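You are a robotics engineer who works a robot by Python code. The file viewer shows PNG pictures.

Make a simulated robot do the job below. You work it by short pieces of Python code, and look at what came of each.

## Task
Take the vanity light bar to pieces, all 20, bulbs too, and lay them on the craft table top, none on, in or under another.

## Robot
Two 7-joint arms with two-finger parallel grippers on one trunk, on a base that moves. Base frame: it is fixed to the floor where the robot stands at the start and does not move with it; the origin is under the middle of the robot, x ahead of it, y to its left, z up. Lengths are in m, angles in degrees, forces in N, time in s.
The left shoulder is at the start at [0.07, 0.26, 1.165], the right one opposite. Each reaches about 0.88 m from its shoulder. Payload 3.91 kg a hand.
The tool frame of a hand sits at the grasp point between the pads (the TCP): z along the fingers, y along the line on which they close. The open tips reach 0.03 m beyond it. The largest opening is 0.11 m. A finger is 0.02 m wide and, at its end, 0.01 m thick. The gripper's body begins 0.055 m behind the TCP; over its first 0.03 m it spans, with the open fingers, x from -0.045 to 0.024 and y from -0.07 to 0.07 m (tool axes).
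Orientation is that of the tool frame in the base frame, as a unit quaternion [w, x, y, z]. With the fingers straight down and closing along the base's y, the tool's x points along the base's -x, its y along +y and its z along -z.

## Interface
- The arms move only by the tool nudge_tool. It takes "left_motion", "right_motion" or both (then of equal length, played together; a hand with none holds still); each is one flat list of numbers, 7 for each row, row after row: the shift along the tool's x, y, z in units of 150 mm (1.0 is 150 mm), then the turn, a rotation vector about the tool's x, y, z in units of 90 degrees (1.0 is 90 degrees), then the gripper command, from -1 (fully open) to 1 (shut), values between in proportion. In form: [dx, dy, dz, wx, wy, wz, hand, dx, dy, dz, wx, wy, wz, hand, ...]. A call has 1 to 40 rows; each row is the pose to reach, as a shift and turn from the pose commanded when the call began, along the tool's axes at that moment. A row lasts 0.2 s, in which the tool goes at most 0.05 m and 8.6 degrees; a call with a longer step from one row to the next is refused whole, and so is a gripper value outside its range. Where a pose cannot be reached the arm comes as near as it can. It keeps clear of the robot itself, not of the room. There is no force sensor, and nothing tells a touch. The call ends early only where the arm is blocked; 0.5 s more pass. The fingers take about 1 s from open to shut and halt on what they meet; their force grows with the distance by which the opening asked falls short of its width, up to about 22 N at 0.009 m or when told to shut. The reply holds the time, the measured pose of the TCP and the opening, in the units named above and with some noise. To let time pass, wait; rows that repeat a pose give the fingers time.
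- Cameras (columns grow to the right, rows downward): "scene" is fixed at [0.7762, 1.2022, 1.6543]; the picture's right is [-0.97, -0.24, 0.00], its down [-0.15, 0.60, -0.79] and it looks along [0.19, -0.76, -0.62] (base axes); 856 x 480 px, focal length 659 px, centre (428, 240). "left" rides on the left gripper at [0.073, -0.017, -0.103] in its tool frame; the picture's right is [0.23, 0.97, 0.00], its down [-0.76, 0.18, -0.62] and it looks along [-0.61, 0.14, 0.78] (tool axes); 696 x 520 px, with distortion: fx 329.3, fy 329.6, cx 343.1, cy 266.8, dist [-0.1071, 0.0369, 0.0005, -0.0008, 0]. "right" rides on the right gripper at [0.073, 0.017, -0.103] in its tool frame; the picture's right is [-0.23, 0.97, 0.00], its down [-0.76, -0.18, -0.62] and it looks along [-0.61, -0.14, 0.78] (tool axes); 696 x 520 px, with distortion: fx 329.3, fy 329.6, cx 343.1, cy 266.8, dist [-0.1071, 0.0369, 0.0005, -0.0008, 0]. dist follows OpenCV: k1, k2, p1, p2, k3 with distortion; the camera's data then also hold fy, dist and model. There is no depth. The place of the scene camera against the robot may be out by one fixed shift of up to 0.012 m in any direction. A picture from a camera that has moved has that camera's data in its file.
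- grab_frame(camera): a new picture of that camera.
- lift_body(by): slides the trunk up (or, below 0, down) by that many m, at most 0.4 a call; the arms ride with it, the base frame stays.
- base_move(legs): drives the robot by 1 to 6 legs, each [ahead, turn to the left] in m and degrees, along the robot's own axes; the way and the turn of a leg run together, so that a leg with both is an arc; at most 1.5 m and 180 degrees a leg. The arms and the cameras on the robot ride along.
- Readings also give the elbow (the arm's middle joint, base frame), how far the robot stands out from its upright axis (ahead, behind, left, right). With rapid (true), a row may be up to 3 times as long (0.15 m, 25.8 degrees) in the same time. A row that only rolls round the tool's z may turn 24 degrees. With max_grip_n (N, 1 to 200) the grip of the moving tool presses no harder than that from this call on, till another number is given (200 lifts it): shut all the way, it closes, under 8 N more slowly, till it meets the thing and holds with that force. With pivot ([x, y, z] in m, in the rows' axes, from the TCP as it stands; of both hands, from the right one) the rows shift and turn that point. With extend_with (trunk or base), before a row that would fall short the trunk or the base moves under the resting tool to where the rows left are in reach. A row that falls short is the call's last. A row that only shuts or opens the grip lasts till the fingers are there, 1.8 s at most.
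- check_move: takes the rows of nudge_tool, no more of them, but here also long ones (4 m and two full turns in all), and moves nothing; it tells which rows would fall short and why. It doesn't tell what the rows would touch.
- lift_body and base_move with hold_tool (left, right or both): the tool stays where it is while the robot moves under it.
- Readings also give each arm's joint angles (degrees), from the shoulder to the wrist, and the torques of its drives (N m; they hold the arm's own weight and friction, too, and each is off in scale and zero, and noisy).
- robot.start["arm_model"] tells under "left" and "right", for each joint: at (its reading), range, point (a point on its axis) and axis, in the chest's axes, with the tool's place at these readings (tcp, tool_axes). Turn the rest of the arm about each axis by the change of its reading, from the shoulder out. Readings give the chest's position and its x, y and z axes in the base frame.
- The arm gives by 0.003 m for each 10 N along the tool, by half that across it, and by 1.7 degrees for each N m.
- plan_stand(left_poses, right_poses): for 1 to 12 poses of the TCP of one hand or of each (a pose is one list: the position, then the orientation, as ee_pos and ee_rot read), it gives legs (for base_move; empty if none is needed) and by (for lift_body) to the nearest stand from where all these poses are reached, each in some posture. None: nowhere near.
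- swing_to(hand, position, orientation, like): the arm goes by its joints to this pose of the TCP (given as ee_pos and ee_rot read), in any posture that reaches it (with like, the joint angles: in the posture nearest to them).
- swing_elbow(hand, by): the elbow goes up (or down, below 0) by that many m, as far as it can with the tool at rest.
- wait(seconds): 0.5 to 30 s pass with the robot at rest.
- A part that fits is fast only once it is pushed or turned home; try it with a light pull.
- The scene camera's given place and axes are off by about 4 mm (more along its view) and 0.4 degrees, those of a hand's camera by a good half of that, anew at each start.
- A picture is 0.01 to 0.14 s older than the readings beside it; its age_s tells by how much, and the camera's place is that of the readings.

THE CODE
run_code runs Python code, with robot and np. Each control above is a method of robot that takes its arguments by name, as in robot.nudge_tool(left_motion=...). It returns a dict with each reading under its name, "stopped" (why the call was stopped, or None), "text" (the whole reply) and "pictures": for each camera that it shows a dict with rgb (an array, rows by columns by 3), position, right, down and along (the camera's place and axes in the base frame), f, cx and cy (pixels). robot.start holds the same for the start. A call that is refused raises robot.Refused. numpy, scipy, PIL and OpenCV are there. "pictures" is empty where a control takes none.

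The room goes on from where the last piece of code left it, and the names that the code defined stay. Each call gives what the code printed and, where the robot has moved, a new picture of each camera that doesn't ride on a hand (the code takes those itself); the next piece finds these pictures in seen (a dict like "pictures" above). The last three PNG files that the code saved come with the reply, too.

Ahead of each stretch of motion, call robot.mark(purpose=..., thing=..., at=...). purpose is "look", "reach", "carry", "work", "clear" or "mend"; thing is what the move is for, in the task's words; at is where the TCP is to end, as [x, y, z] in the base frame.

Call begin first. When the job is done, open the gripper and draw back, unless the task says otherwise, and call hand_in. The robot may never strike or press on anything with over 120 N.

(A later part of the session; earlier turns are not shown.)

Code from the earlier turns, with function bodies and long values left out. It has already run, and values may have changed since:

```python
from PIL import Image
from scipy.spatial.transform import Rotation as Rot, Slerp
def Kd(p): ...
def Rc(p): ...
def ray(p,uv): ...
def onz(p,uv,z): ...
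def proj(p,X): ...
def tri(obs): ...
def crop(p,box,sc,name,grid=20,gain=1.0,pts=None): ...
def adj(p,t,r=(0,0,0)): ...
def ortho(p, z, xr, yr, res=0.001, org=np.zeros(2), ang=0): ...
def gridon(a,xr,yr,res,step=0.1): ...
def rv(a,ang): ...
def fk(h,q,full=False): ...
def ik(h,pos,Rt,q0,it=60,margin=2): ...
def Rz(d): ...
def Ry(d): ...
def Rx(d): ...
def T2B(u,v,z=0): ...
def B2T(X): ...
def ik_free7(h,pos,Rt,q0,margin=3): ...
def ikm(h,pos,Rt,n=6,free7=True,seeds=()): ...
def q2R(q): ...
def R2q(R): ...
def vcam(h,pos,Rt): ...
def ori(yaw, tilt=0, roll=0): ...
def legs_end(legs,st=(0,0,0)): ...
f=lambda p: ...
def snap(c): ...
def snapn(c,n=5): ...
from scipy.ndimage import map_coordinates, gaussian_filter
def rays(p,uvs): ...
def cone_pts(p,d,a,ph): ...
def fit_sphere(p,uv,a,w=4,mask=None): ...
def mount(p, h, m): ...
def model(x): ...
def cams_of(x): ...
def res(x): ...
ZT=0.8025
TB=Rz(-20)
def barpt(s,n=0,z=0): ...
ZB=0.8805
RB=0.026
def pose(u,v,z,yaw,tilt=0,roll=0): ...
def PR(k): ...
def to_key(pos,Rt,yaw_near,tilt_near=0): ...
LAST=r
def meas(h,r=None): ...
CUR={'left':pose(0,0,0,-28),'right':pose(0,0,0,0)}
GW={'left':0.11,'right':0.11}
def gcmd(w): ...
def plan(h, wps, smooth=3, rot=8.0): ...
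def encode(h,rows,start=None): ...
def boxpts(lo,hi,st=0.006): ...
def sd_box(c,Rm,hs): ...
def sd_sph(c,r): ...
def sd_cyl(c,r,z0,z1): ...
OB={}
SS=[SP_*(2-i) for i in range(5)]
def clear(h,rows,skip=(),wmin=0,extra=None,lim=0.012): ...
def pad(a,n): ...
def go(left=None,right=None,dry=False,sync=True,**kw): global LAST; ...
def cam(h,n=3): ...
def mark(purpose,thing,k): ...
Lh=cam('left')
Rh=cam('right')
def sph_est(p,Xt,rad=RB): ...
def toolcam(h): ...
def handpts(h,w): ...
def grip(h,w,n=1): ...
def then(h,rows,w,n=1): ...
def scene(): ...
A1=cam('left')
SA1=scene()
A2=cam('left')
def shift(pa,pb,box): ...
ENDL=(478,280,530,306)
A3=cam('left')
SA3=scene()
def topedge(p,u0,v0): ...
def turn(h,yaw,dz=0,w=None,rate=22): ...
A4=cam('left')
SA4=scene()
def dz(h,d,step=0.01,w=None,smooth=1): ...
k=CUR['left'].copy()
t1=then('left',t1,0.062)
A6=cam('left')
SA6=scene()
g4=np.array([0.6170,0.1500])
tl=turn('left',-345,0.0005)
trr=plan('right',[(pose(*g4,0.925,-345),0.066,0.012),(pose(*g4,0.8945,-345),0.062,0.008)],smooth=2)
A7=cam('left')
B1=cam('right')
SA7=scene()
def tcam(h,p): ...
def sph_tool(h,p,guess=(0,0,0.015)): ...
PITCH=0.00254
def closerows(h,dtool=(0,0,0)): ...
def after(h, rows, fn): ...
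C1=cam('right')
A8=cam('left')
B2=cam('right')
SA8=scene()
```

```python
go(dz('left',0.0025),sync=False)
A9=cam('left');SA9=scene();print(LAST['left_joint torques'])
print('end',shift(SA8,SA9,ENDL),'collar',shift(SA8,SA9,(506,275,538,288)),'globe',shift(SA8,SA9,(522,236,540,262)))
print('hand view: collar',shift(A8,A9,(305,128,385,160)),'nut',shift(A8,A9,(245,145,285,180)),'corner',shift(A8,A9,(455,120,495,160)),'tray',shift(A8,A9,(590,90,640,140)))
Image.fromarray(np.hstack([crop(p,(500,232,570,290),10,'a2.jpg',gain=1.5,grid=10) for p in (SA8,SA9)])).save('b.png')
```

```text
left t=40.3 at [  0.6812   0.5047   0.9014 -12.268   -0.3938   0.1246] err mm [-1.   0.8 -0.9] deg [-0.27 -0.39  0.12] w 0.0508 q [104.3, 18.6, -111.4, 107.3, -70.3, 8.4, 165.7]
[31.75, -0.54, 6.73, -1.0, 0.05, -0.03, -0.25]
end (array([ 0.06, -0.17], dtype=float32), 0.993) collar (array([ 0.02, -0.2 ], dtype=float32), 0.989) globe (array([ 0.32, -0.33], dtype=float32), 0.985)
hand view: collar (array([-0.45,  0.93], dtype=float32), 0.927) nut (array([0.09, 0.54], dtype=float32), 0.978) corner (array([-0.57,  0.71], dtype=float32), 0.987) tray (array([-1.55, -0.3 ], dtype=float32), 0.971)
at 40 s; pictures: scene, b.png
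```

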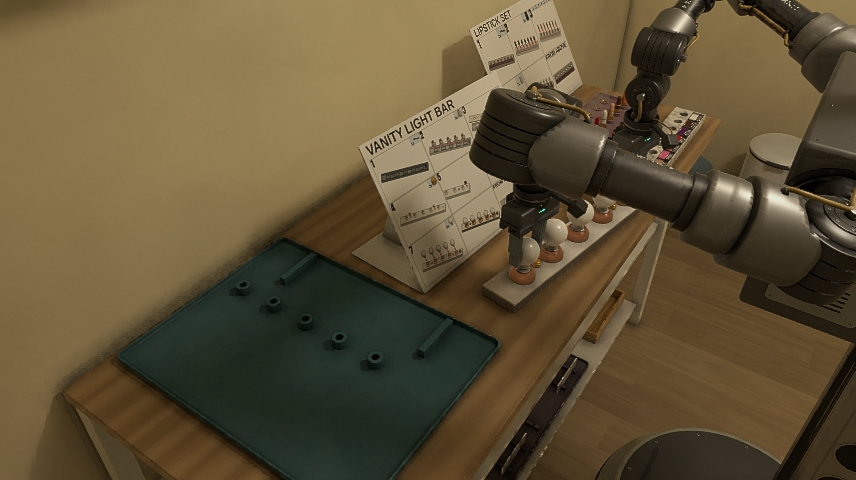

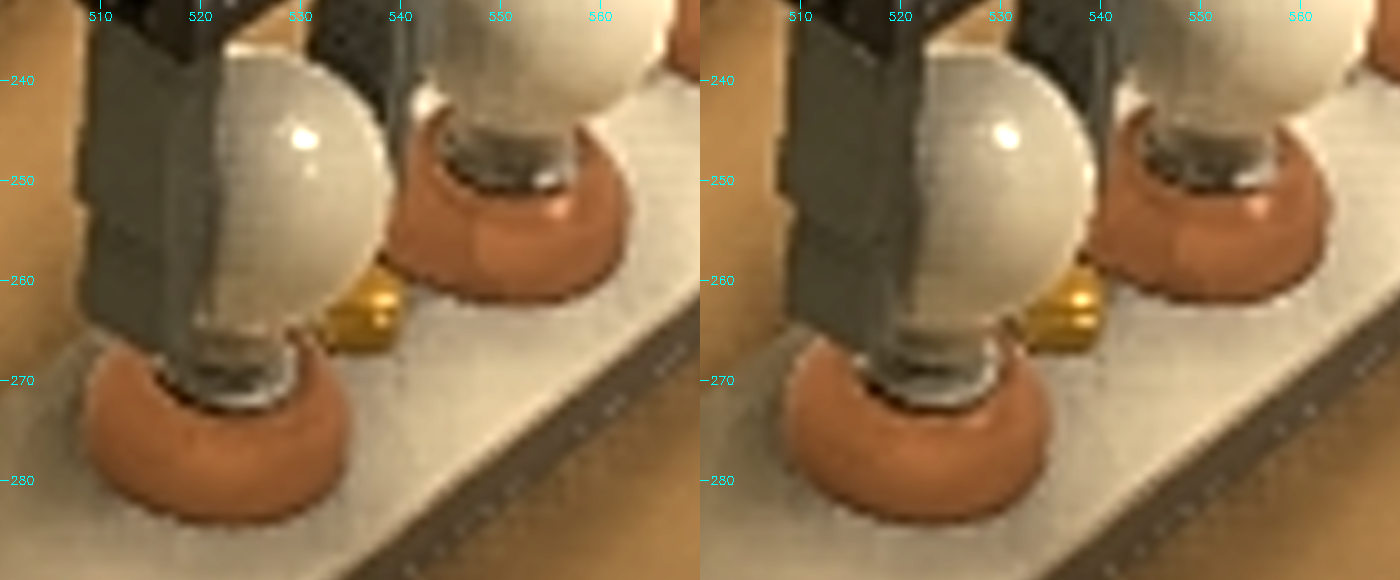

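```python
def rewind(h,y0=-345,d=0.0):
    k=CUR[h].copy();k[2]+=d
    rows=np.array([np.r_[k,GW[h]],np.r_[k,0.062]]) if d else np.array([np.r_[k,0.062]])
    return after(h,rows,lambda:turn(h,y0,rate=23))
def stroke(h,y1,extra=0.0):
    rows=closerows(h)
    return after(h,rows,lambda:turn(h,y1,(y1-CUR[h][3])/360*PITCH+extra,rate=23))
def lead(a,n): return np.vstack([a[:1]*0+np.r_[a[0][:6],a[0][6]]]*0+[a])
tl=rewind('left',d=-0.0028); trr=rewind('right'); trr=np.vstack([np.r_[CUR['right'],0.0][None],trr])
go(tl,trr,rapid=True,sync=False)
A10=cam('left');B3=cam('right')
print(sph_est(A10,barpt(SS[0],0,ZB+0.005)),sph_est(A10,barpt(SS[1],0,ZB)),sph_tool('left',A10))
print(sph_est(B3,barpt(SS[4],0,ZB+.002)),sph_est(B3,barpt(SS[3],0,ZB)),sph_tool('right',B3))
go(stroke('left',-12,0.0012),stroke('right',-15,0.0003),rapid=True,sync=False)
A11=cam('left');B4=cam('right');SA11=scene()
print(shift(SA1,SA11,ENDL),sph_est(A11,barpt(SS[0],0,ZB+0.008)),sph_est(A11,barpt(SS[1],0,ZB)),sph_tool('left',A11))
print(sph_est(B4,barpt(SS[4],0,ZB+.005)),sph_est(B4,barpt(SS[3],0,ZB)),sph_tool('right',B4))
print(LAST['left_joint torques'],LAST['right_joint torques'])
Image.fromarray(np.hstack([crop(p,(500,232,570,290),10,'a2.jpg',gain=1.5,grid=10) for p in (SA8,SA11)])).save('b.png')
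```

```text
left t=44.7 at [   0.6809    0.5045    0.899  -345.1583   -0.0103    0.2289] err mm [-1.3  0.6 -0.5] deg [-0.16 -0.01  0.23] w 0.0619 q [113.8, 13.1, -128.9, 109.0, -52.1, 12.1, -163.0]
right t=44.7 at [   0.616     0.1487    0.8955 -344.9289    0.2388   -0.2191] err mm [-0.7 -2.4 -1.3] deg [ 0.07  0.24 -0.22] w 0.062 q [106.3, 31.4, -115.3, 126.0, -68.5, 1.6, 166.5]
(array([0.6818, 0.5039, 0.8847]), array([0.6814, 0.5037, 0.8855]), 0.14, 62) (array([0.6654, 0.4159, 0.8799]), array([0.6652, 0.4161, 0.8805]), 0.11, 79) (array([-0.0007,  0.0008,  0.0145]), 0.12, 65)
(array([0.616 , 0.1507, 0.882 ]), array([0.6157, 0.1507, 0.8825]), 0.12, 73) (array([0.6319, 0.2381, 0.8806]), array([0.6319, 0.2382, 0.8805]), 0.11, 40) (array([0.0004, 0.0005, 0.0141]), 0.12, 76)
left t=49.3 at [  0.6828   0.5041   0.9019 -11.9381   0.0156   0.3622] err mm [ 0.6  0.2 -1.2] deg [0.06 0.02 0.36] w 0.0509 q [103.1, 18.8, -109.8, 107.3, -72.0, 7.2, 165.9]
right t=49.3 at [  0.6176   0.1505   0.8988 -15.0223   0.0689  -0.2185] err mm [ 0.9 -0.7 -0.7] deg [-0.02  0.07 -0.22] w 0.0506 q [111.9, 28.6, -123.3, 126.1, -61.4, 3.0, -162.7]
(array([-0.13, -0.22], dtype=float32), 0.984) (array([0.6825, 0.5041, 0.8874]), array([0.6818, 0.5041, 0.8885]), 0.14, 69) (array([0.6661, 0.4172, 0.8794]), array([0.6656, 0.4179, 0.8805]), 0.14, 77) (array([-0.0002,  0.0003,  0.0142]), 0.1, 70)
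(array([0.6176, 0.1494, 0.8863]), array([0.618 , 0.1491, 0.8855]), 0.15, 65) (array([0.6334, 0.2375, 0.8802]), array([0.6331, 0.2374, 0.8805]), 0.14, 76) (array([ 0.0007, -0.0005,  0.0137]), 0.12, 67)
[30.32, -0.1, 7.2, -0.95, 1.15, 0.11, -0.19] [19.58, -0.82, 4.55, 0.65, -0.26, 0.34, -0.01]
at 49 s; pictures: scene, b.png
```

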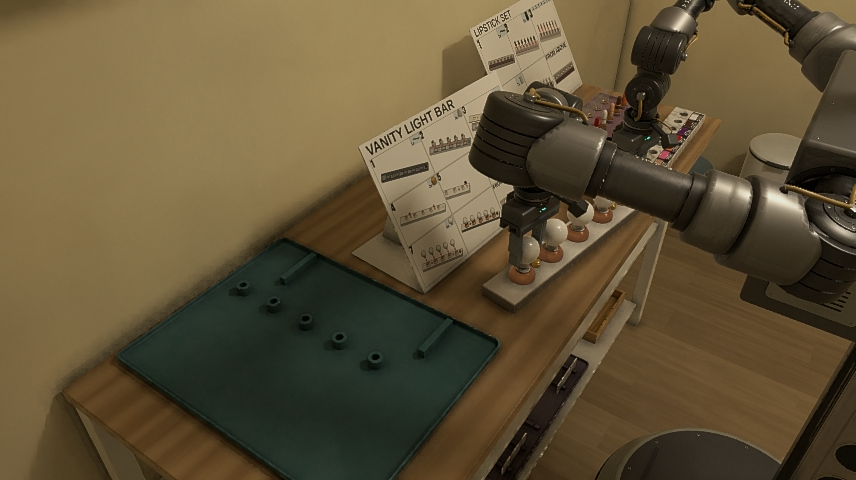

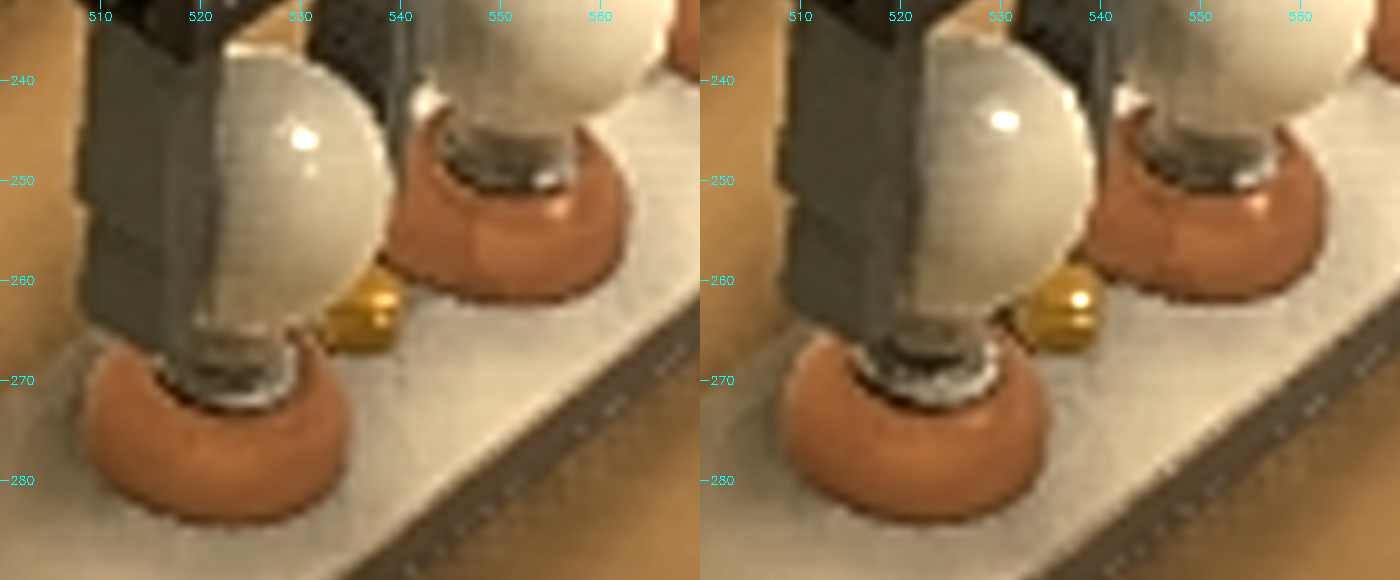

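```python
go(dz('left',0.002),sync=False)
A12=cam('left');SA12=scene();print(LAST['left_joint torques'])
print('end',shift(SA11,SA12,ENDL),'collar',shift(SA11,SA12,(506,275,538,288)),'globe',shift(SA11,SA12,(522,234,540,260)))
print('hand view: collar',shift(A11,A12,(305,128,385,160)),'nut',shift(A11,A12,(245,145,285,180)),'corner',shift(A11,A12,(455,120,495,160)),'tray',shift(A11,A12,(590,90,640,140)))
Image.fromarray(np.hstack([crop(p,(500,232,570,290),10,'a2.jpg',gain=1.5,grid=10) for p in (SA11,SA12)])).save('b.png')
```

```text
left t=50.1 at [  0.6825   0.5041   0.9044 -12.0483   0.0785   0.1418] err mm [ 0.3  0.3 -0.7] deg [-0.05  0.08  0.14] w 0.0509 q [103.2, 19.0, -109.6, 107.4, -71.9, 7.4, 165.6]
[31.53, -0.19, 7.52, -1.11, 0.7, 0.05, -0.17]
end (array([ 0.07, -0.63], dtype=float32), 0.973) collar (array([ 0.17, -0.59], dtype=float32), 0.983) globe (array([-0.02, -0.35], dtype=float32), 0.984)
hand view: collar (array([-0.25,  0.15], dtype=float32), 0.959) nut (array([ 0.05, -0.38], dtype=float32), 0.987) corner (array([0.24, 0.5 ], dtype=float32), 0.989) tray (array([-0.23, -0.54], dtype=float32), 0.988)
at 50 s; pictures: scene, b.png
```

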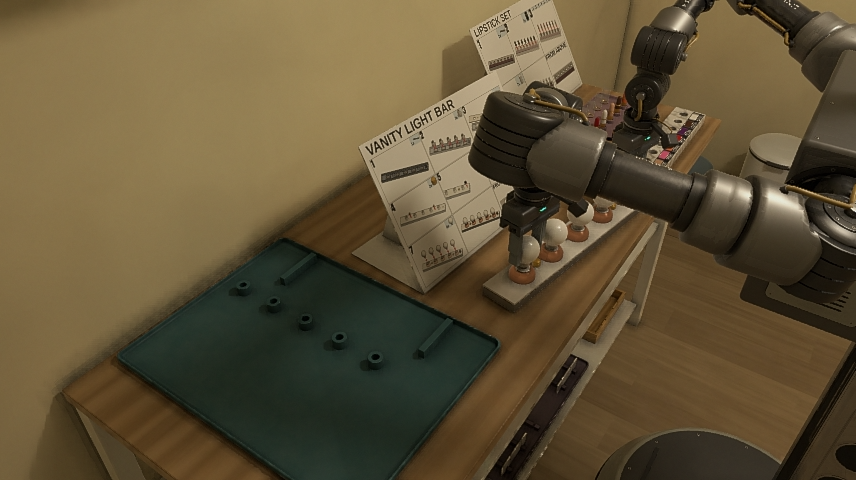

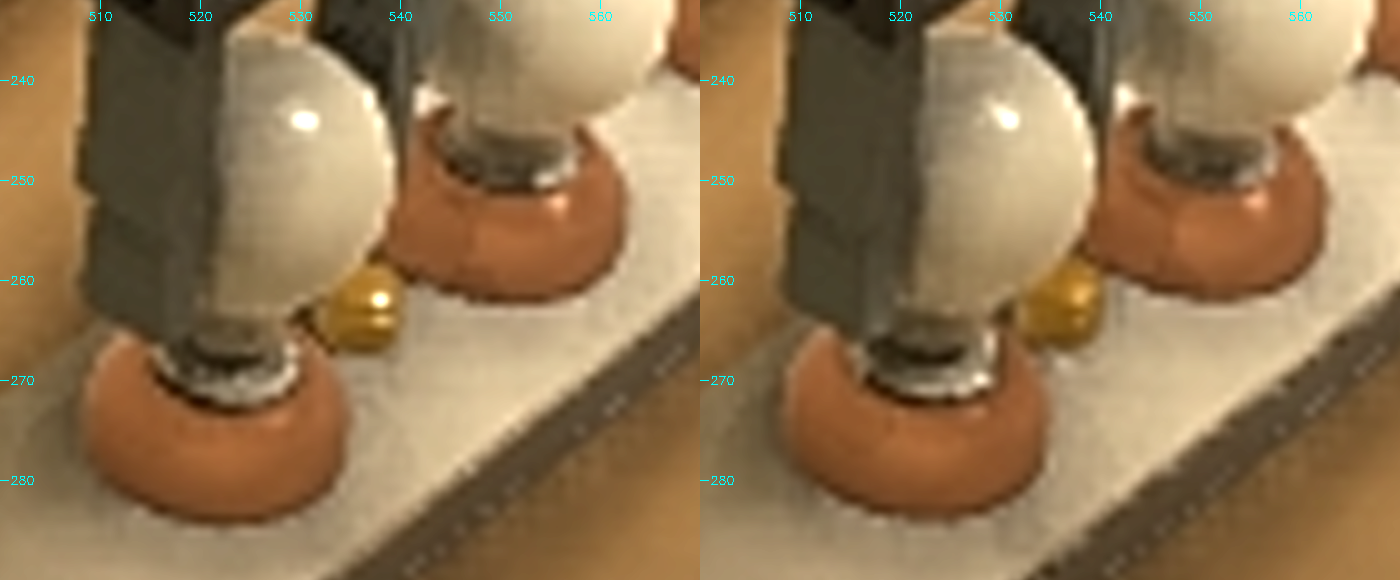

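```python
tl=rewind('left',d=-0.0032); trr=rewind('right',d=-0.0003)
go(tl,trr,rapid=True,sync=False)
A13=cam('left');B5=cam('right');SA13=scene()
print(sph_est(A13,barpt(SS[0],0,ZB+0.007)),sph_est(A13,barpt(SS[1],0,ZB)),sph_tool('left',A13))
print(sph_est(B5,barpt(SS[4],0,ZB+.0045)),sph_est(B5,barpt(SS[3],0,ZB)),sph_tool('right',B5))
print(shift(SA1,SA13,ENDL))
Image.fromarray(np.hstack([crop(p,(500,232,570,290),10,'a2.jpg',gain=1.5,grid=10) for p in (SA7,SA13)])).save('b.png')
```

```text
left t=54.6 at [   0.6827    0.5048    0.9026 -344.9293   -0.0049    0.1145] err mm [0.5 0.9 0.7] deg [ 0.07 -0.    0.11] w 0.0619 q [114.6, 12.6, -130.5, 109.1, -50.2, 12.4, -162.6]
right t=54.6 at [   0.6171    0.1505    0.8985 -345.1583   -0.0052    0.1145] err mm [ 0.4 -0.6 -0.7] deg [-0.16 -0.01  0.11] w 0.0622 q [106.5, 31.3, -115.7, 125.9, -68.1, 1.7, 166.5]
(array([0.682 , 0.5046, 0.8864]), array([0.6814, 0.5042, 0.8875]), 0.1, 59) (array([0.6657, 0.4168, 0.8795]), array([0.6653, 0.4172, 0.8805]), 0.12, 76) (array([-0.0005,  0.0001,  0.0154]), 0.08, 57)
(array([0.616 , 0.1496, 0.8836]), array([0.6151, 0.1496, 0.885 ]), 0.18, 71) (array([0.6319, 0.2371, 0.8792]), array([0.6309, 0.2362, 0.8805]), 0.15, 35) (array([0.0004, 0.0003, 0.0153]), 0.11, 70)
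(array([-0.04, -0.02], dtype=float32), 0.992)
at 55 s; pictures: scene, b.png
```

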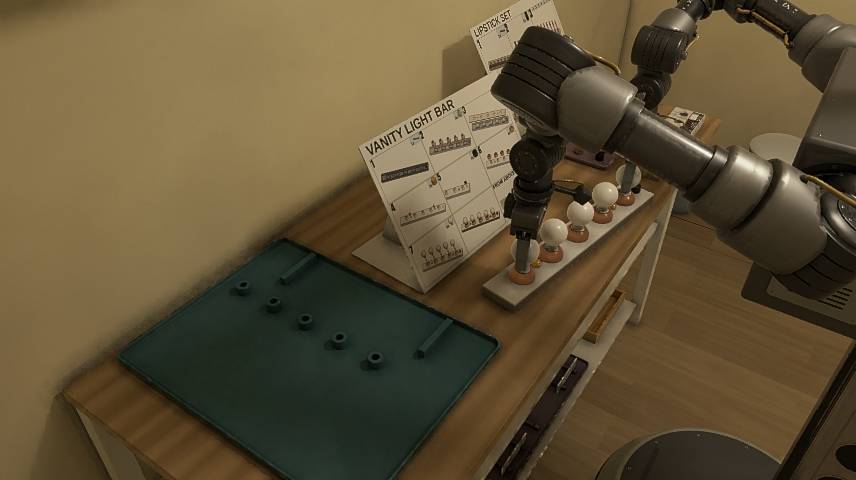

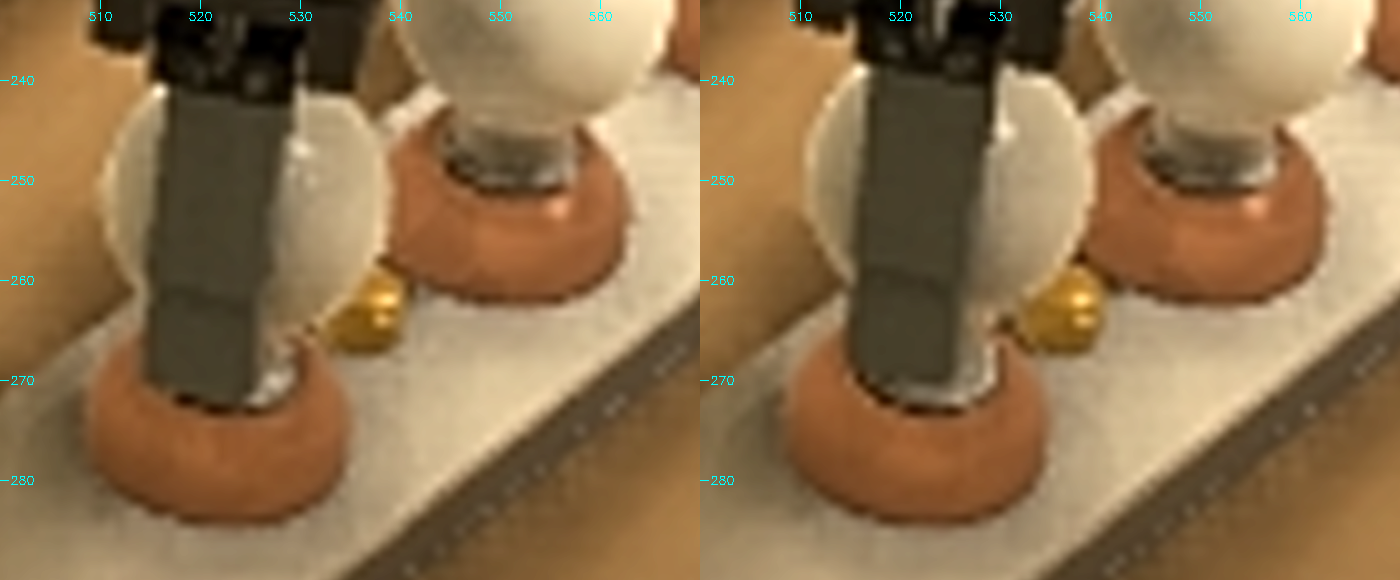

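```python
go(stroke('left',-215,0.002),stroke('right',-15,0.0),rapid=True,sync=False)
A14=cam('left');B6=cam('right');SA14=scene()
print(shift(SA13,SA14,ENDL),sph_est(A14,barpt(SS[0],0,ZB+0.009)),sph_est(A14,barpt(SS[1],0,ZB)),sph_tool('left',A14))
print(sph_est(B6,barpt(SS[4],0,ZB+.007)),sph_est(B6,barpt(SS[3],0,ZB)),sph_tool('right',B6))
print(LAST['left_joint torques'],LAST['right_joint torques'])
Image.fromarray(np.hstack([crop(p,(500,232,570,290),10,'a2.jpg',gain=1.5,grid=10) for p in (SA3,SA14)])).save('b.png')
```

```text
left t=59.2 at [   0.6817    0.5047    0.9054 -215.0261   -0.0529    0.1016] err mm [-0.5  0.8  0.6] deg [-0.03 -0.05  0.1 ] w 0.0509 q [108.0, 17.0, -118.0, 108.1, -63.5, 9.7, -35.5]
right t=59.2 at [  0.6164   0.1502   0.901  -14.8039   0.0408   0.253 ] err mm [-0.3 -1.  -0.5] deg [0.2  0.04 0.25] w 0.051 q [111.9, 29.3, -123.5, 126.4, -60.8, 2.7, -163.3]
(array([ 0.07, -0.05], dtype=float32), 0.99) (array([0.6823, 0.5035, 0.8906]), array([0.6816, 0.5038, 0.8895]), 0.04, 58) (array([0.6662, 0.4162, 0.8809]), array([0.6659, 0.4161, 0.8805]), 0.1, 51) (array([0.0002, 0.0002, 0.0148]), 0.08, 57)
(array([0.6162, 0.1494, 0.8875]), array([0.6162, 0.1494, 0.8875]), 0.15, 71) (array([0.6326, 0.2383, 0.8804]), array([0.6326, 0.2382, 0.8805]), 0.14, 73) (array([ 0.0006, -0.0005,  0.0149]), 0.1, 69)
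[29.93, 0.29, 5.51, -1.36, 0.05, -0.08, -0.11] [18.83, 0.07, 3.46, 1.69, -1.01, 0.56, -0.03]
at 59 s; pictures: scene, b.png
```

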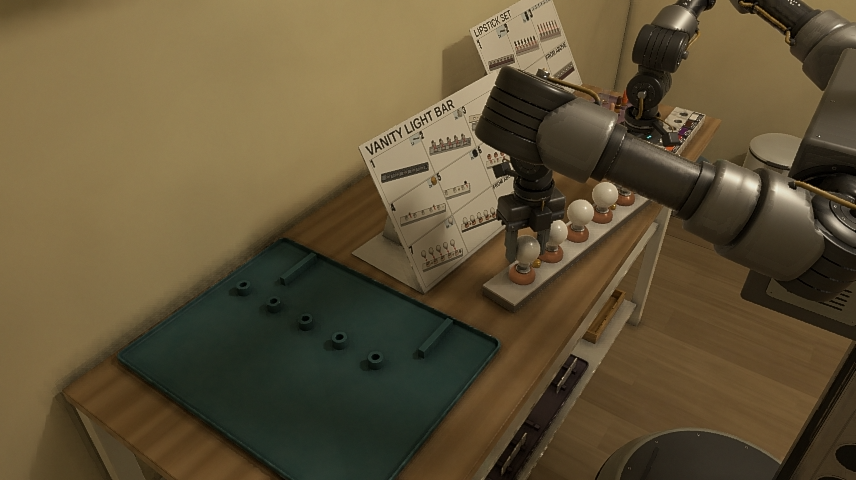

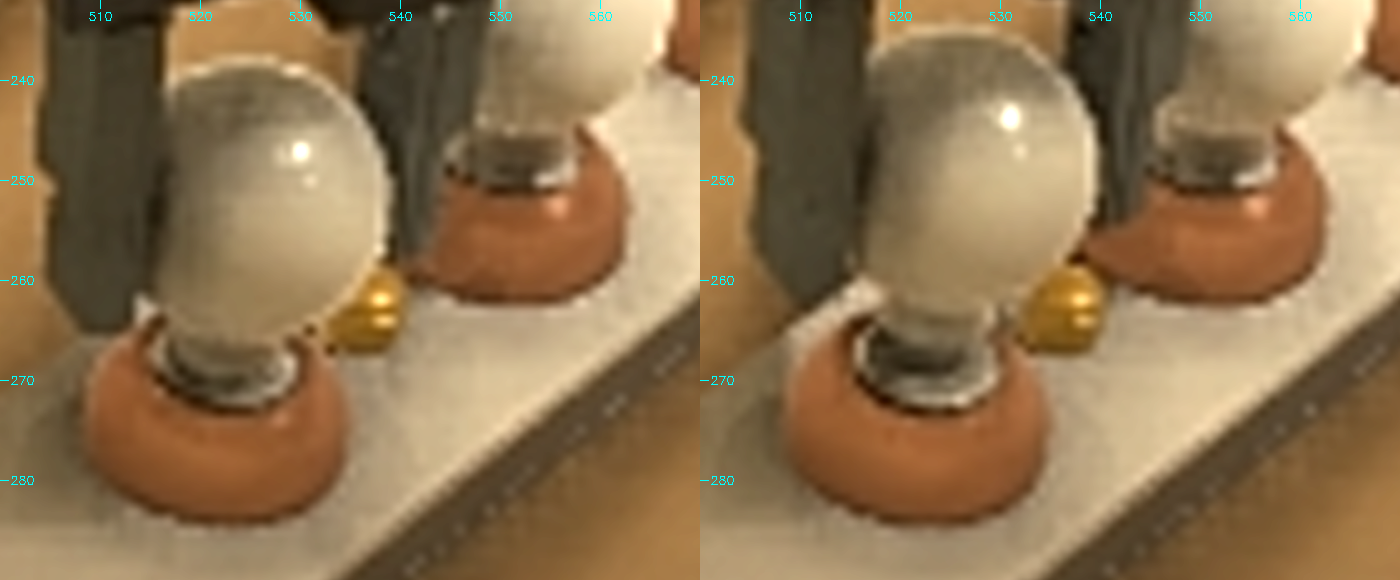

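```python
def chest(r=None):
    r=r or LAST; return np.array(r['chest position']),np.array(r['chest axes']).T
def ik_key(h,k,q0=None,**kw):
    c,A=chest(); p,Rt=PR(k)
    return ik(h,A.T@(p-c),A.T@Rt,LAST[h+'_joint angles'] if q0 is None else q0,**kw)
def track(h,rows,show=False):
    q=np.array(LAST[h+'_joint angles'],float);worst=0
    for k in rows:
        q,e=ik_key(h,k[:6],q);worst=max(worst,e)
        if show: print(k[:6].round(3),q.round(),round(e,4))
    return q.round(),round(worst,4)
for v in (0.46,0.61):
  for yaw in (-30,-45,-60,-75):
    k1=CUR['left'].copy();k1[2]=0.95;k1[3]=-120
    rows=plan('left',[(k1,None,0.02,20),(pose(0.60,v+0.02,0.93,yaw,35),None,0.04,12),(pose(0.578,v+0.008,0.835,yaw,65),None,0.02,8)])
    print(v,yaw,track('left',rows),end=' ');go(rows,dry=True)
```

```text
0.46 -30 (array([-17.,  14., -26., 138.,  -5., -51.,   8.]), np.float64(0.0238)) 21 rows; left hand would fall short: row 15, 16, 17, 18, 19, 20, 21 (row 15: joint 4 at its end (1 is at the shoulder); short by 0.012 m and 8.0 degrees; another posture of the arm reaches the last pose; with extend_with the robot looks for a place from which the rows are in reach)
0.46 -45 (array([  38.,   48., -100.,  136.,   33.,  -42.,   31.]), np.float64(0.012)) 20 rows; left hand would fall short: row 15, 16 (row 15: joint 3, 4 at its end (1 is at the shoulder); short by 0.009 m and 3.0 degrees; another posture of the arm reaches the last pose; with extend_with the robot looks for a place from which the rows are in reach)
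0.46 -60 (array([ 39.,  54., -86., 132.,   2., -27.,  48.]), np.float64(0.0002)) 19 rows; every row is in reach
0.46 -75 (array([ 52.,  55., -94., 126.,  -7.,  -9.,  52.]), np.float64(0.0002)) 18 rows; every row is in reach
0.61 -30 (array([ -5.,  64., -50., 138.,  20., -31.,  37.]), np.float64(0.0269)) 21 rows; left hand would fall short: row 14, 15, 16, 17, 18, 19, 20, 21 (row 14: joint 3, 4 at its end (1 is at the shoulder); short by 0.003 m and 2.0 degrees; another posture of the arm reaches the last pose; with extend_with the robot looks for a place from which the rows are in reach)
0.61 -45 (array([  70.,   69., -140.,  133.,   38.,  -15.,   46.]), np.float64(0.0034)) 20 rows; every row is in reach
0.61 -60 (array([  58.,   75., -110.,  127.,   10.,    1.,   50.]), np.float64(0.0002)) 19 rows; every row is in reach
0.61 -75 (array([  64.,   74., -109.,  120.,   -3.,   17.,   48.]), np.float64(0.0002)) 18 rows; every row is in reach
at 59 s; pictures: scene
```

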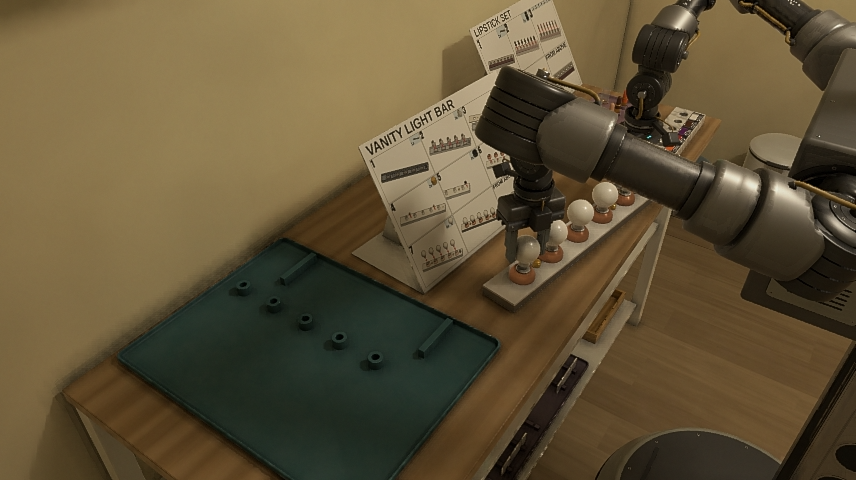

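```python
def ptof(h,off,k=None):
    k=CUR[h] if k is None else k
    return k[:3]+ori(*k[3:6])@np.array(off,float)
def plan_off(h,wps,off,**kw):
    c=CUR[h].copy(); CUR[h]=np.r_[ptof(h,off),c[3:]]
    try: rows=plan(h,wps,**kw)
    finally: CUR[h]=c
    for r_ in rows: r_[:3]-=ori(*r_[3:6])@np.array(off,float)
    return rows
def steps(h,rows):
    rows=np.vstack([np.r_[CUR[h],GW[h]],rows])
    dp=np.linalg.norm(np.diff(rows[:,:3],axis=0),axis=1)
    dr=[np.degrees(Rot.from_matrix(ori(*a[3:6]).T@ori(*b_[3:6])).magnitude()) for a,b_ in zip(rows[:-1],rows[1:])]
    return round(dp.max(),3),round(max(dr),1)
OFF=np.array([0.0003,0,0.0149])
c4=ptof('right',OFF);print(c4)
trr=np.array([np.r_[CUR['right'],0.064]])
trr=after('right',trr,lambda:plan_off('right',[(pose(*c4,-200,0),None,0.02,22),(pose(*c4,-305,33),None,0.02,14)],OFF,smooth=2))
print(steps('right',trr),clear('right',trr,skip=['bulb4']),track('right',trr))
tl=dz('left',0.005,step=0.003)
tl=np.vstack([np.r_[CUR['left'],0][None],tl])
go(tl,trr,dry=True)
# later rows of the right hand, to see that they are in reach
t2=after('right',trr,lambda:plan_off('right',[(pose(*c4,-190,33),0,0.02,8),(pose(*(c4+[0,0,.05]),-190,33),0,0.02,8),(pose(0.84,0.125,0.93,-180,-20),0,0.04,8),(pose(0.85,0.125,ZT+RB,-180,-33),0,0.02,8)],OFF,smooth=2))
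print(clear('right',t2,skip=['bulb4'],wmin=0.06,lim=0.02),track('right',t2));go(None,t2,dry=True)
```

```text
[0.6164 0.1512 0.8866]
(np.float64(0.002), np.float64(21.1)) {'bulb3': (0.0108, 1)} (array([  97.,   58., -112.,  137.,  -44.,  -20.,  104.]), np.float64(0.0002))
20 rows; every row is in reach
{'table': (0.0077, 50), 'sheet': (0.0116, 50), 'bulb3': (0.0108, 1)} (array([ 102.,   25., -134.,   94.,  -37.,  -23.,  -24.]), np.float64(0.0002))
51 rows; every row is in reach
at 59 s; pictures: scene
```

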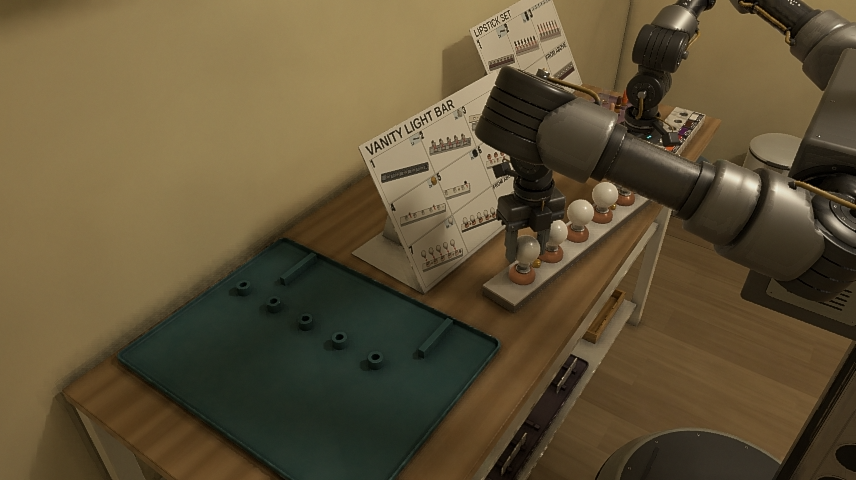

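```python
mark('carry','bulb 1',pose(0.58,0.46,0.835,0))
go(dz('left',0.005,step=0.004),sync=False)
SA15=scene();e=shift(SA14,SA15,ENDL);print(e,shift(SA14,SA15,(520,232,541,258)))
if abs(e[0][1])<0.15:
    k1=CUR['left'].copy();k1[2]=0.935;k2=k1.copy();k2[2]=0.975;k2[3]=-95
    tl=plan('left',[(k1,None,0.012),(k2,None,0.015,16)],smooth=2)
    trr=np.array([np.r_[CUR['right'],0.067]])
    trr=after('right',trr,lambda:plan_off('right',[(pose(*c4,-200,0),None,0.02,22),(pose(*c4,-305,33),None,0.02,11)],OFF,smooth=2))
    print(clear('left',tl,skip=['bulb0']),clear('right',trr,skip=['bulb4']))
    go(tl,trr,rapid=True,sync=False)
    A16=cam('left');B7=cam('right');SA16=scene()
    print(sph_tool('right',B7),sph_tool('left',A16))
    Image.fromarray(np.hstack([A16['rgb'],B7['rgb']])).save('a.png')
    crop(SA16,(480,180,580,300),9,'b.png',gain=1.5,grid=10)
```

```text
left t=60.1 at [   0.6819    0.5039    0.9096 -214.7699   -0.        0.    ] err mm [-0.3  0.  -0.2] deg [ 0.23 -0.    0.  ] w 0.0509 q [108.6, 17.0, -117.6, 108.2, -63.8, 10.2, -35.3]
(array([-0.01, -0.03], dtype=float32), 0.999) (array([ 0.35, -2.43], dtype=float32), 0.958)
{} {'bulb3': (0.0094, 1)}
left t=64.9 at [  0.6809   0.5044   0.9744 -95.0664  -0.       0.    ] err mm [-1.3  0.5 -0.6] deg [-0.07 -0.    0.  ] w 0.0509 q [114.8, 18.5, -112.5, 109.1, -69.0, 17.6, 84.3]
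right t=64.9 at [   0.6115    0.1424    0.899  -304.8306   33.0638    0.1268] err mm [-0.4 -2.4 -0.2] deg [0.17 0.06 0.13] w 0.0674 q [98.1, 58.0, -113.4, 137.4, -43.1, -19.5, 103.9]
(array([-0.0016, -0.0002,  0.0154]), 0.12, 47) (array([0.0005, 0.    , 0.0143]), 0.13, 42)
at 65 s; pictures: scene, a.png, b.png
```

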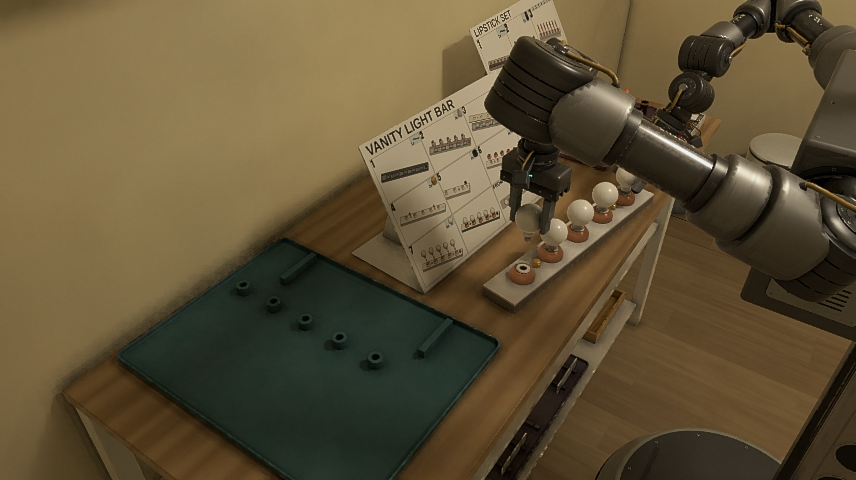

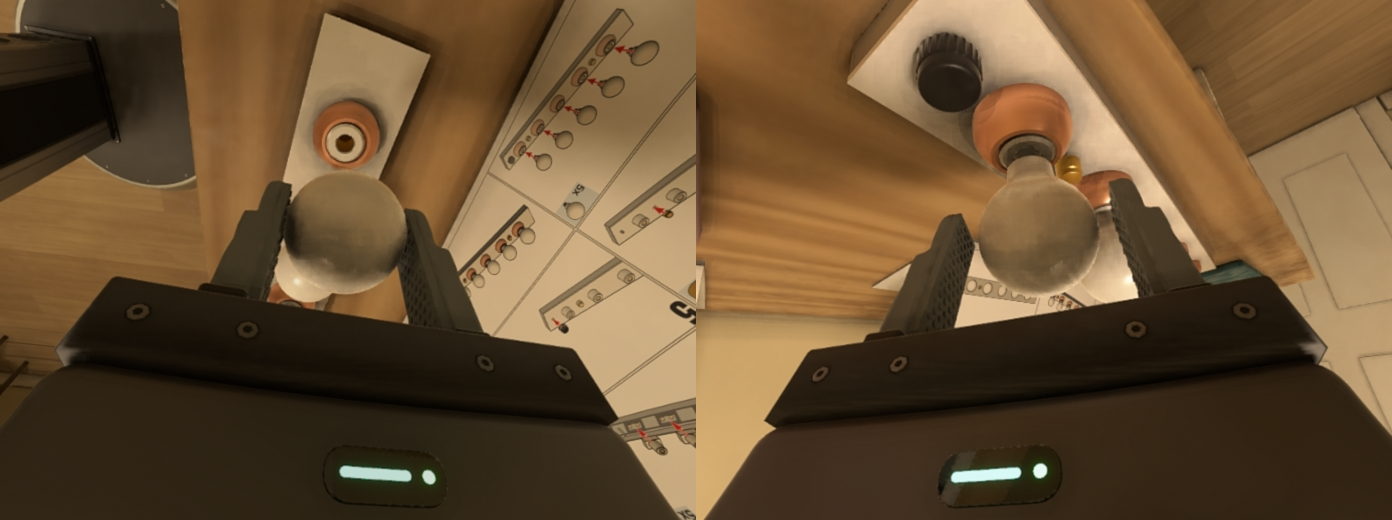

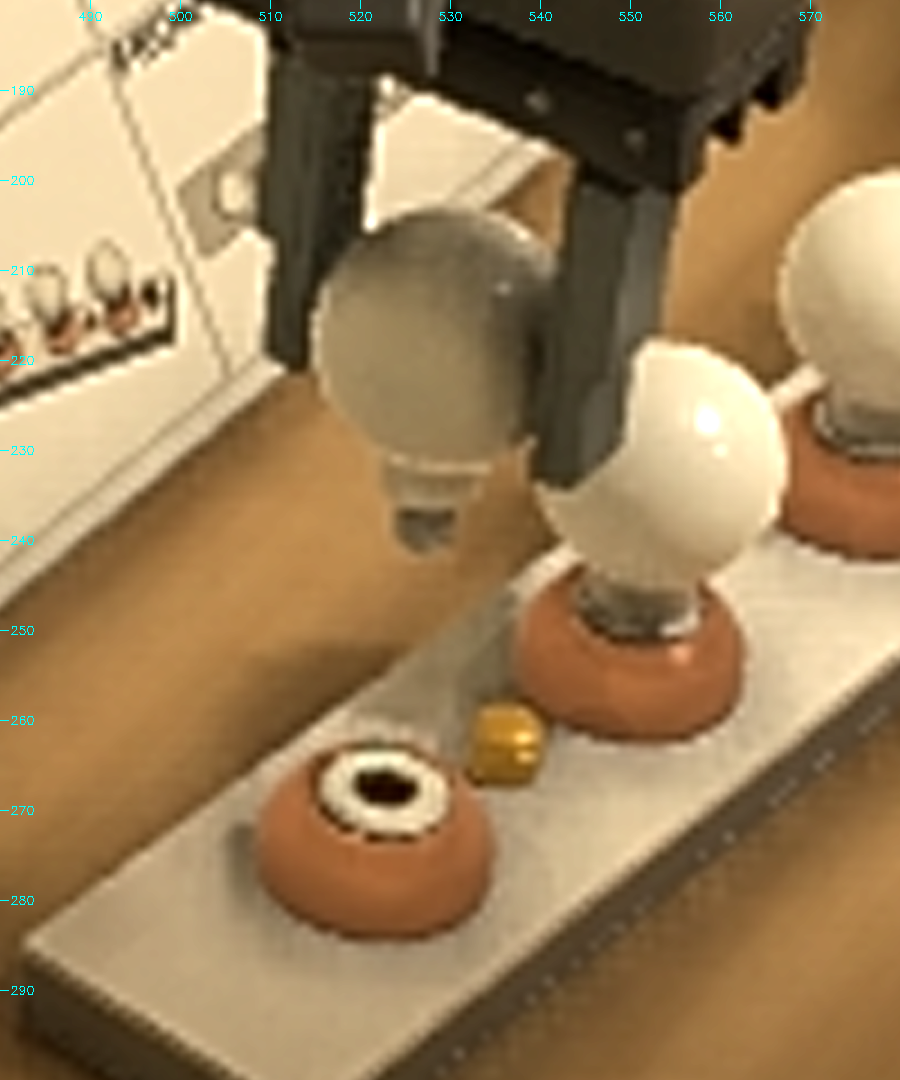

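```python
def bulbpts(axis=(0,0,1),c=OFF):
    a=np.array(axis,float);a/=np.linalg.norm(a);e1=np.cross(a,[0,1,0]);e1/=np.linalg.norm(e1);e2=np.cross(a,e1)
    ph=np.linspace(0,2*np.pi,16,endpoint=False);ring=np.cos(ph)[:,None]*e1+np.sin(ph)[:,None]*e2
    pr=[(RB*np.cos(t),RB*np.sin(t)) for t in np.linspace(0.3,np.pi,10)]+[(0.03,0.012),(0.037,0.009),(0.048,0.006)]
    return np.vstack([c+a*s+ring*r_ for s,r_ in pr])
del OB['bulb0']
def lay_left(u,v,yaw,z0=0.96,dzz=0.0):
    return plan_off('left',[(pose(u+0.004,v+0.02,0.93,yaw-8,42),None,0.035,8),(pose(u,v,0.875,yaw,64),None,0.03,8),(pose(u,v,ZT+RB+0.008,yaw,64),None,0.02),(pose(u,v,ZT+RB+dzz,yaw,64),None,0.004)],OFF,smooth=2)
tl=lay_left(0.588,0.45,-57)
print(steps('left',tl),clear('left',tl,wmin=0.06,extra=bulbpts(),lim=0.02),track('left',tl));go(tl,dry=True)
c4b=ptof('right',(-0.0016-0.0001,0.0003,0.0154));print(c4,c4b)
```

```text
(np.float64(0.02), np.float64(7.6)) {'table': (-0.0004, 15), 'bar': (0.006, 15)} (array([  64.,   47., -125.,  134.,   29.,  -32.,   47.]), np.float64(0.0051))
16 rows; every row is in reach
[0.6164 0.1512 0.8866] [0.6173 0.153  0.8873]
at 65 s; pictures: scene
```

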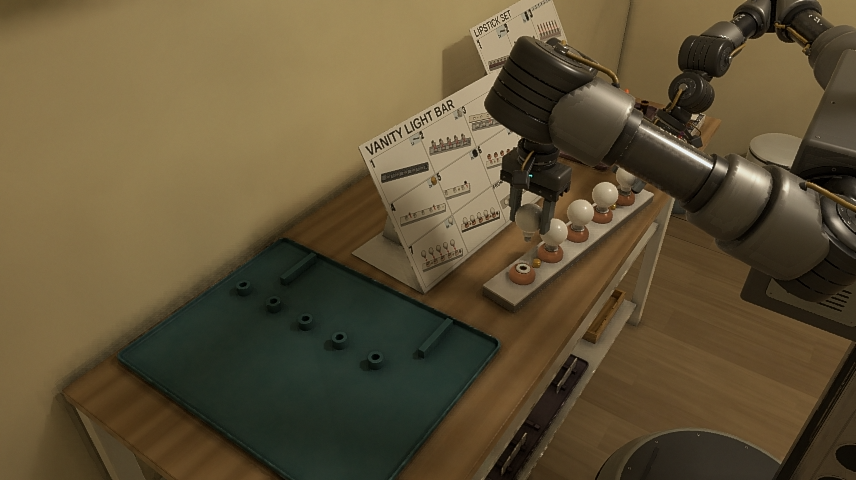

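```python
OFFR=np.array([-0.0013,0,0.0154]); c4=ptof('right',OFFR)
trr=grip('right',0.0,7)
trr=after('right',trr,lambda:plan_off('right',[(pose(*(c4+[0,0,0.0018]),-187,33),0,0.02,8)],OFFR,smooth=2))
print(steps('right',trr))
mark('carry','bulb 1',tl[-1])
go(tl,trr,sync=False)
A17=cam('left');B8=cam('right');SA17=scene()
print(sph_tool('right',B8),sph_tool('left',A17),shift(SA15,SA17,ENDL))
print(sph_est(B8,barpt(SS[4],0,ZB+.009)),sph_est(B8,barpt(SS[3],0,ZB)))
print(LAST['left_joint torques'],LAST['right_joint torques'],LAST['chest position'])
Image.fromarray(np.hstack([A17['rgb'],B8['rgb']])).save('a.png')
crop(SA17,(480,200,640,360),6,'b.png',gain=1.5,grid=10)
```

```text
(np.float64(0.001), np.float64(7.9))
left t=70.0 at [  0.5808   0.4615   0.8356 -56.8962  63.9347  -0.1377] err mm [0.  0.4 0.3] deg [ 0.1  -0.07 -0.14] w 0.0509 q [42.9, 51.8, -92.9, 133.6, 7.7, -32.7, 47.6]
right t=70.0 at [   0.6265    0.1499    0.9015 -186.9701   33.1791    0.1936] err mm [-0.2 -1.5  0.5] deg [0.03 0.18 0.19] w 0.0509 q [106.6, 22.9, -127.2, 97.5, -65.9, 43.7, -14.4]
(array([-0.0013, -0.0005,  0.0155]), 0.11, 53) (array([0.0003, 0.0002, 0.0146]), 0.15, 47) (array([ 0.  , -0.13], dtype=float32), 0.984)
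(array([0.6171, 0.1514, 0.8892]), array([0.6178, 0.1513, 0.8895]), 0.17, 60) (array([0.6316, 0.239 , 0.8802]), array([0.632 , 0.2385, 0.8805]), 0.1, 61)
[16.22, 4.64, 4.04, 4.65, 1.84, 0.48, -0.15] [22.58, -0.58, 4.16, 0.29, -0.73, 0.66, 0.08] [0.3048, 0.2802, 1.1665]
at 70 s; pictures: scene, a.png, b.png
```

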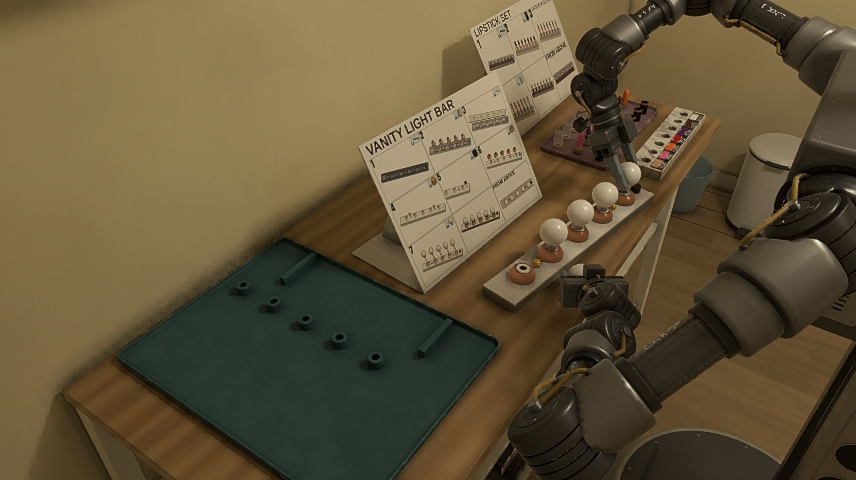

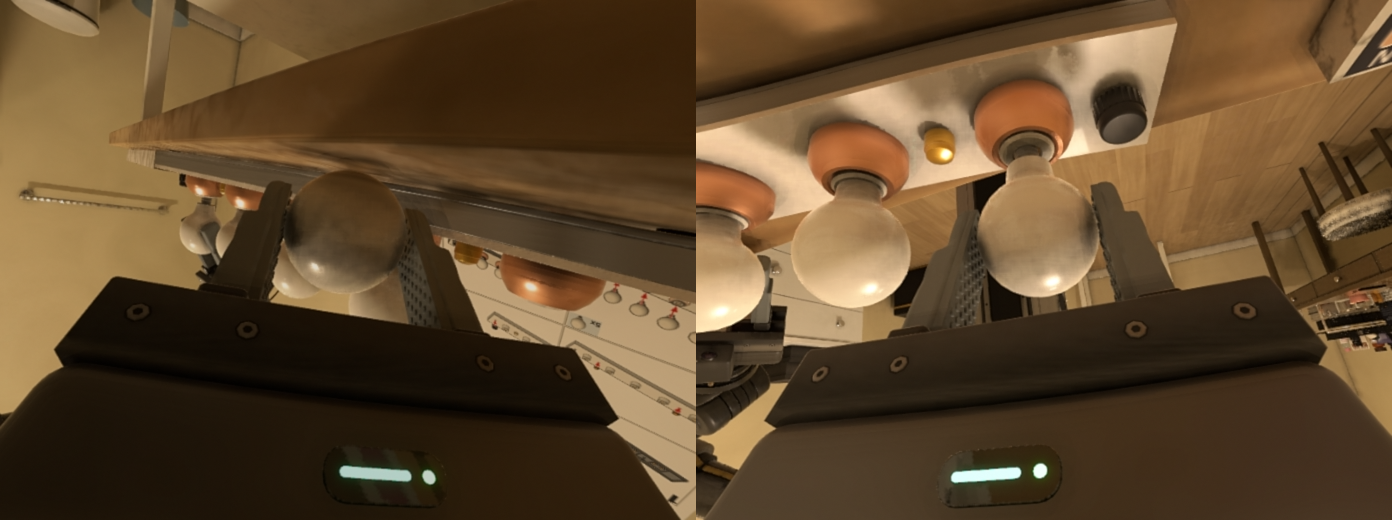

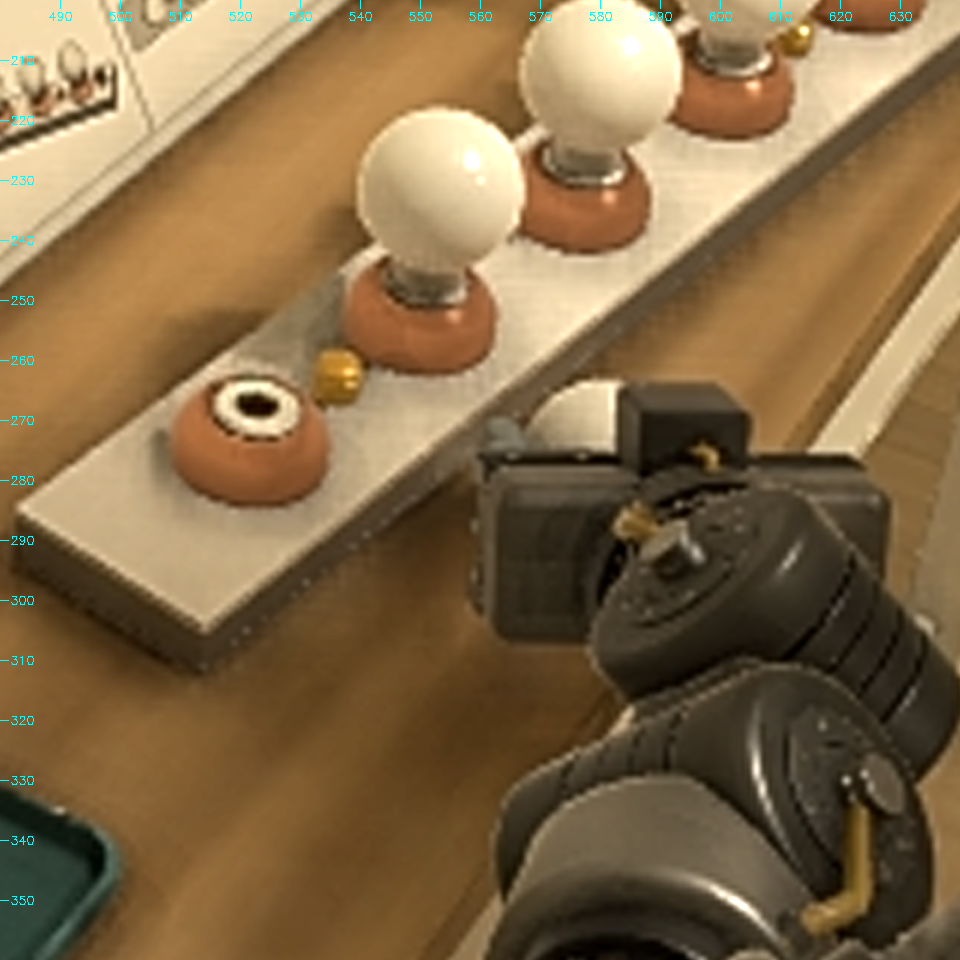

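```python
crop(A17,(90,100,696,260),2.5,'a.png',gain=2.0,grid=20)
print(B2T(A17['position']))
for z in (0.800,0.8025,0.805):
    print(z,proj(A17,[T2B(0.5545,v,z) for v in (0.5,0.45,0.35,0.1,-0.4)]).round(1).tolist())
# front edge in the downward views
def edgefit(p,A,Bv,n=40,w=8,ch=None):
    X=np.linspace(A,Bv,n); uv=proj(p,X@TB.T); d=np.gradient(uv,axis=0); nn=np.c_[-d[:,1],d[:,0]]; nn/=np.linalg.norm(nn,axis=1)[:,None]
    s=np.arange(-w,w+.01,0.2); Q=uv[:,None]+s[None,:,None]*nn[:,None]
    I=np.stack([map_coordinates(gaussian_filter(p['rgb'][...,c].astype(float),0.6),[Q[...,1],Q[...,0]],order=1,mode='nearest') for c in range(3)],-1)
    G=np.linalg.norm(np.gradient(I,axis=1),axis=2); k=G.argmax(1); E=Q[np.arange(n),k]
    ok=(E[:,0]>3)&(E[:,0]<692)&(E[:,1]>3)&(E[:,1]<480); return E[ok],G.max(1)[ok]
for nm,p,v0,v1 in (('Lh',Lh,0.56,0.9),('A2',A2,0.45,0.7),('A7',A7,0.55,0.8),('Rh',Rh,-0.05,0.35),('B1',B1,-0.02,0.3),('A16',A16,0.45,0.56)):
    E,g=edgefit(p,[0.554,v0,ZT],[0.554,v1,ZT]); W=np.array([B2T(onz(p,e,ZT)) for e in E]); print(nm,B2T(p['position']),np.percentile(W[:,0],[20,50,80]),W[:,1].mean().round(2))
```

```text
[0.4961 0.5553 0.8163]
0.8 [[401.8, 139.1], [293.7, 139.6], [207.7, 141.9], [145.2, 144.4], [114.6, 145.7]]
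0.8025 [[399.4, 149.8], [292.4, 146.8], [207.1, 146.2], [145.0, 146.6], [114.5, 146.8]]
0.805 [[397.0, 160.5], [291.1, 154.1], [206.4, 150.6], [144.7, 148.7], [114.4, 147.9]]
Lh [0.6243 0.4546 1.0613] [0.5572 0.558  0.56  ] 0.73
A2 [0.6743 0.4273 0.9998] [0.5552 0.5571 0.558 ] 0.57
A7 [0.616  0.4666 1.0013] [0.5568 0.5571 0.5572] 0.61
Rh [0.5415 0.1475 1.0585] [0.5496 0.5503 0.5511] 0.15
B1 [0.5419 0.147  0.9972] [0.5506 0.5512 0.552 ] 0.14
A16 [0.6719 0.5774 1.0785] [0.5568 0.5574 0.5579] 0.51
at 70 s; pictures: a.png
```

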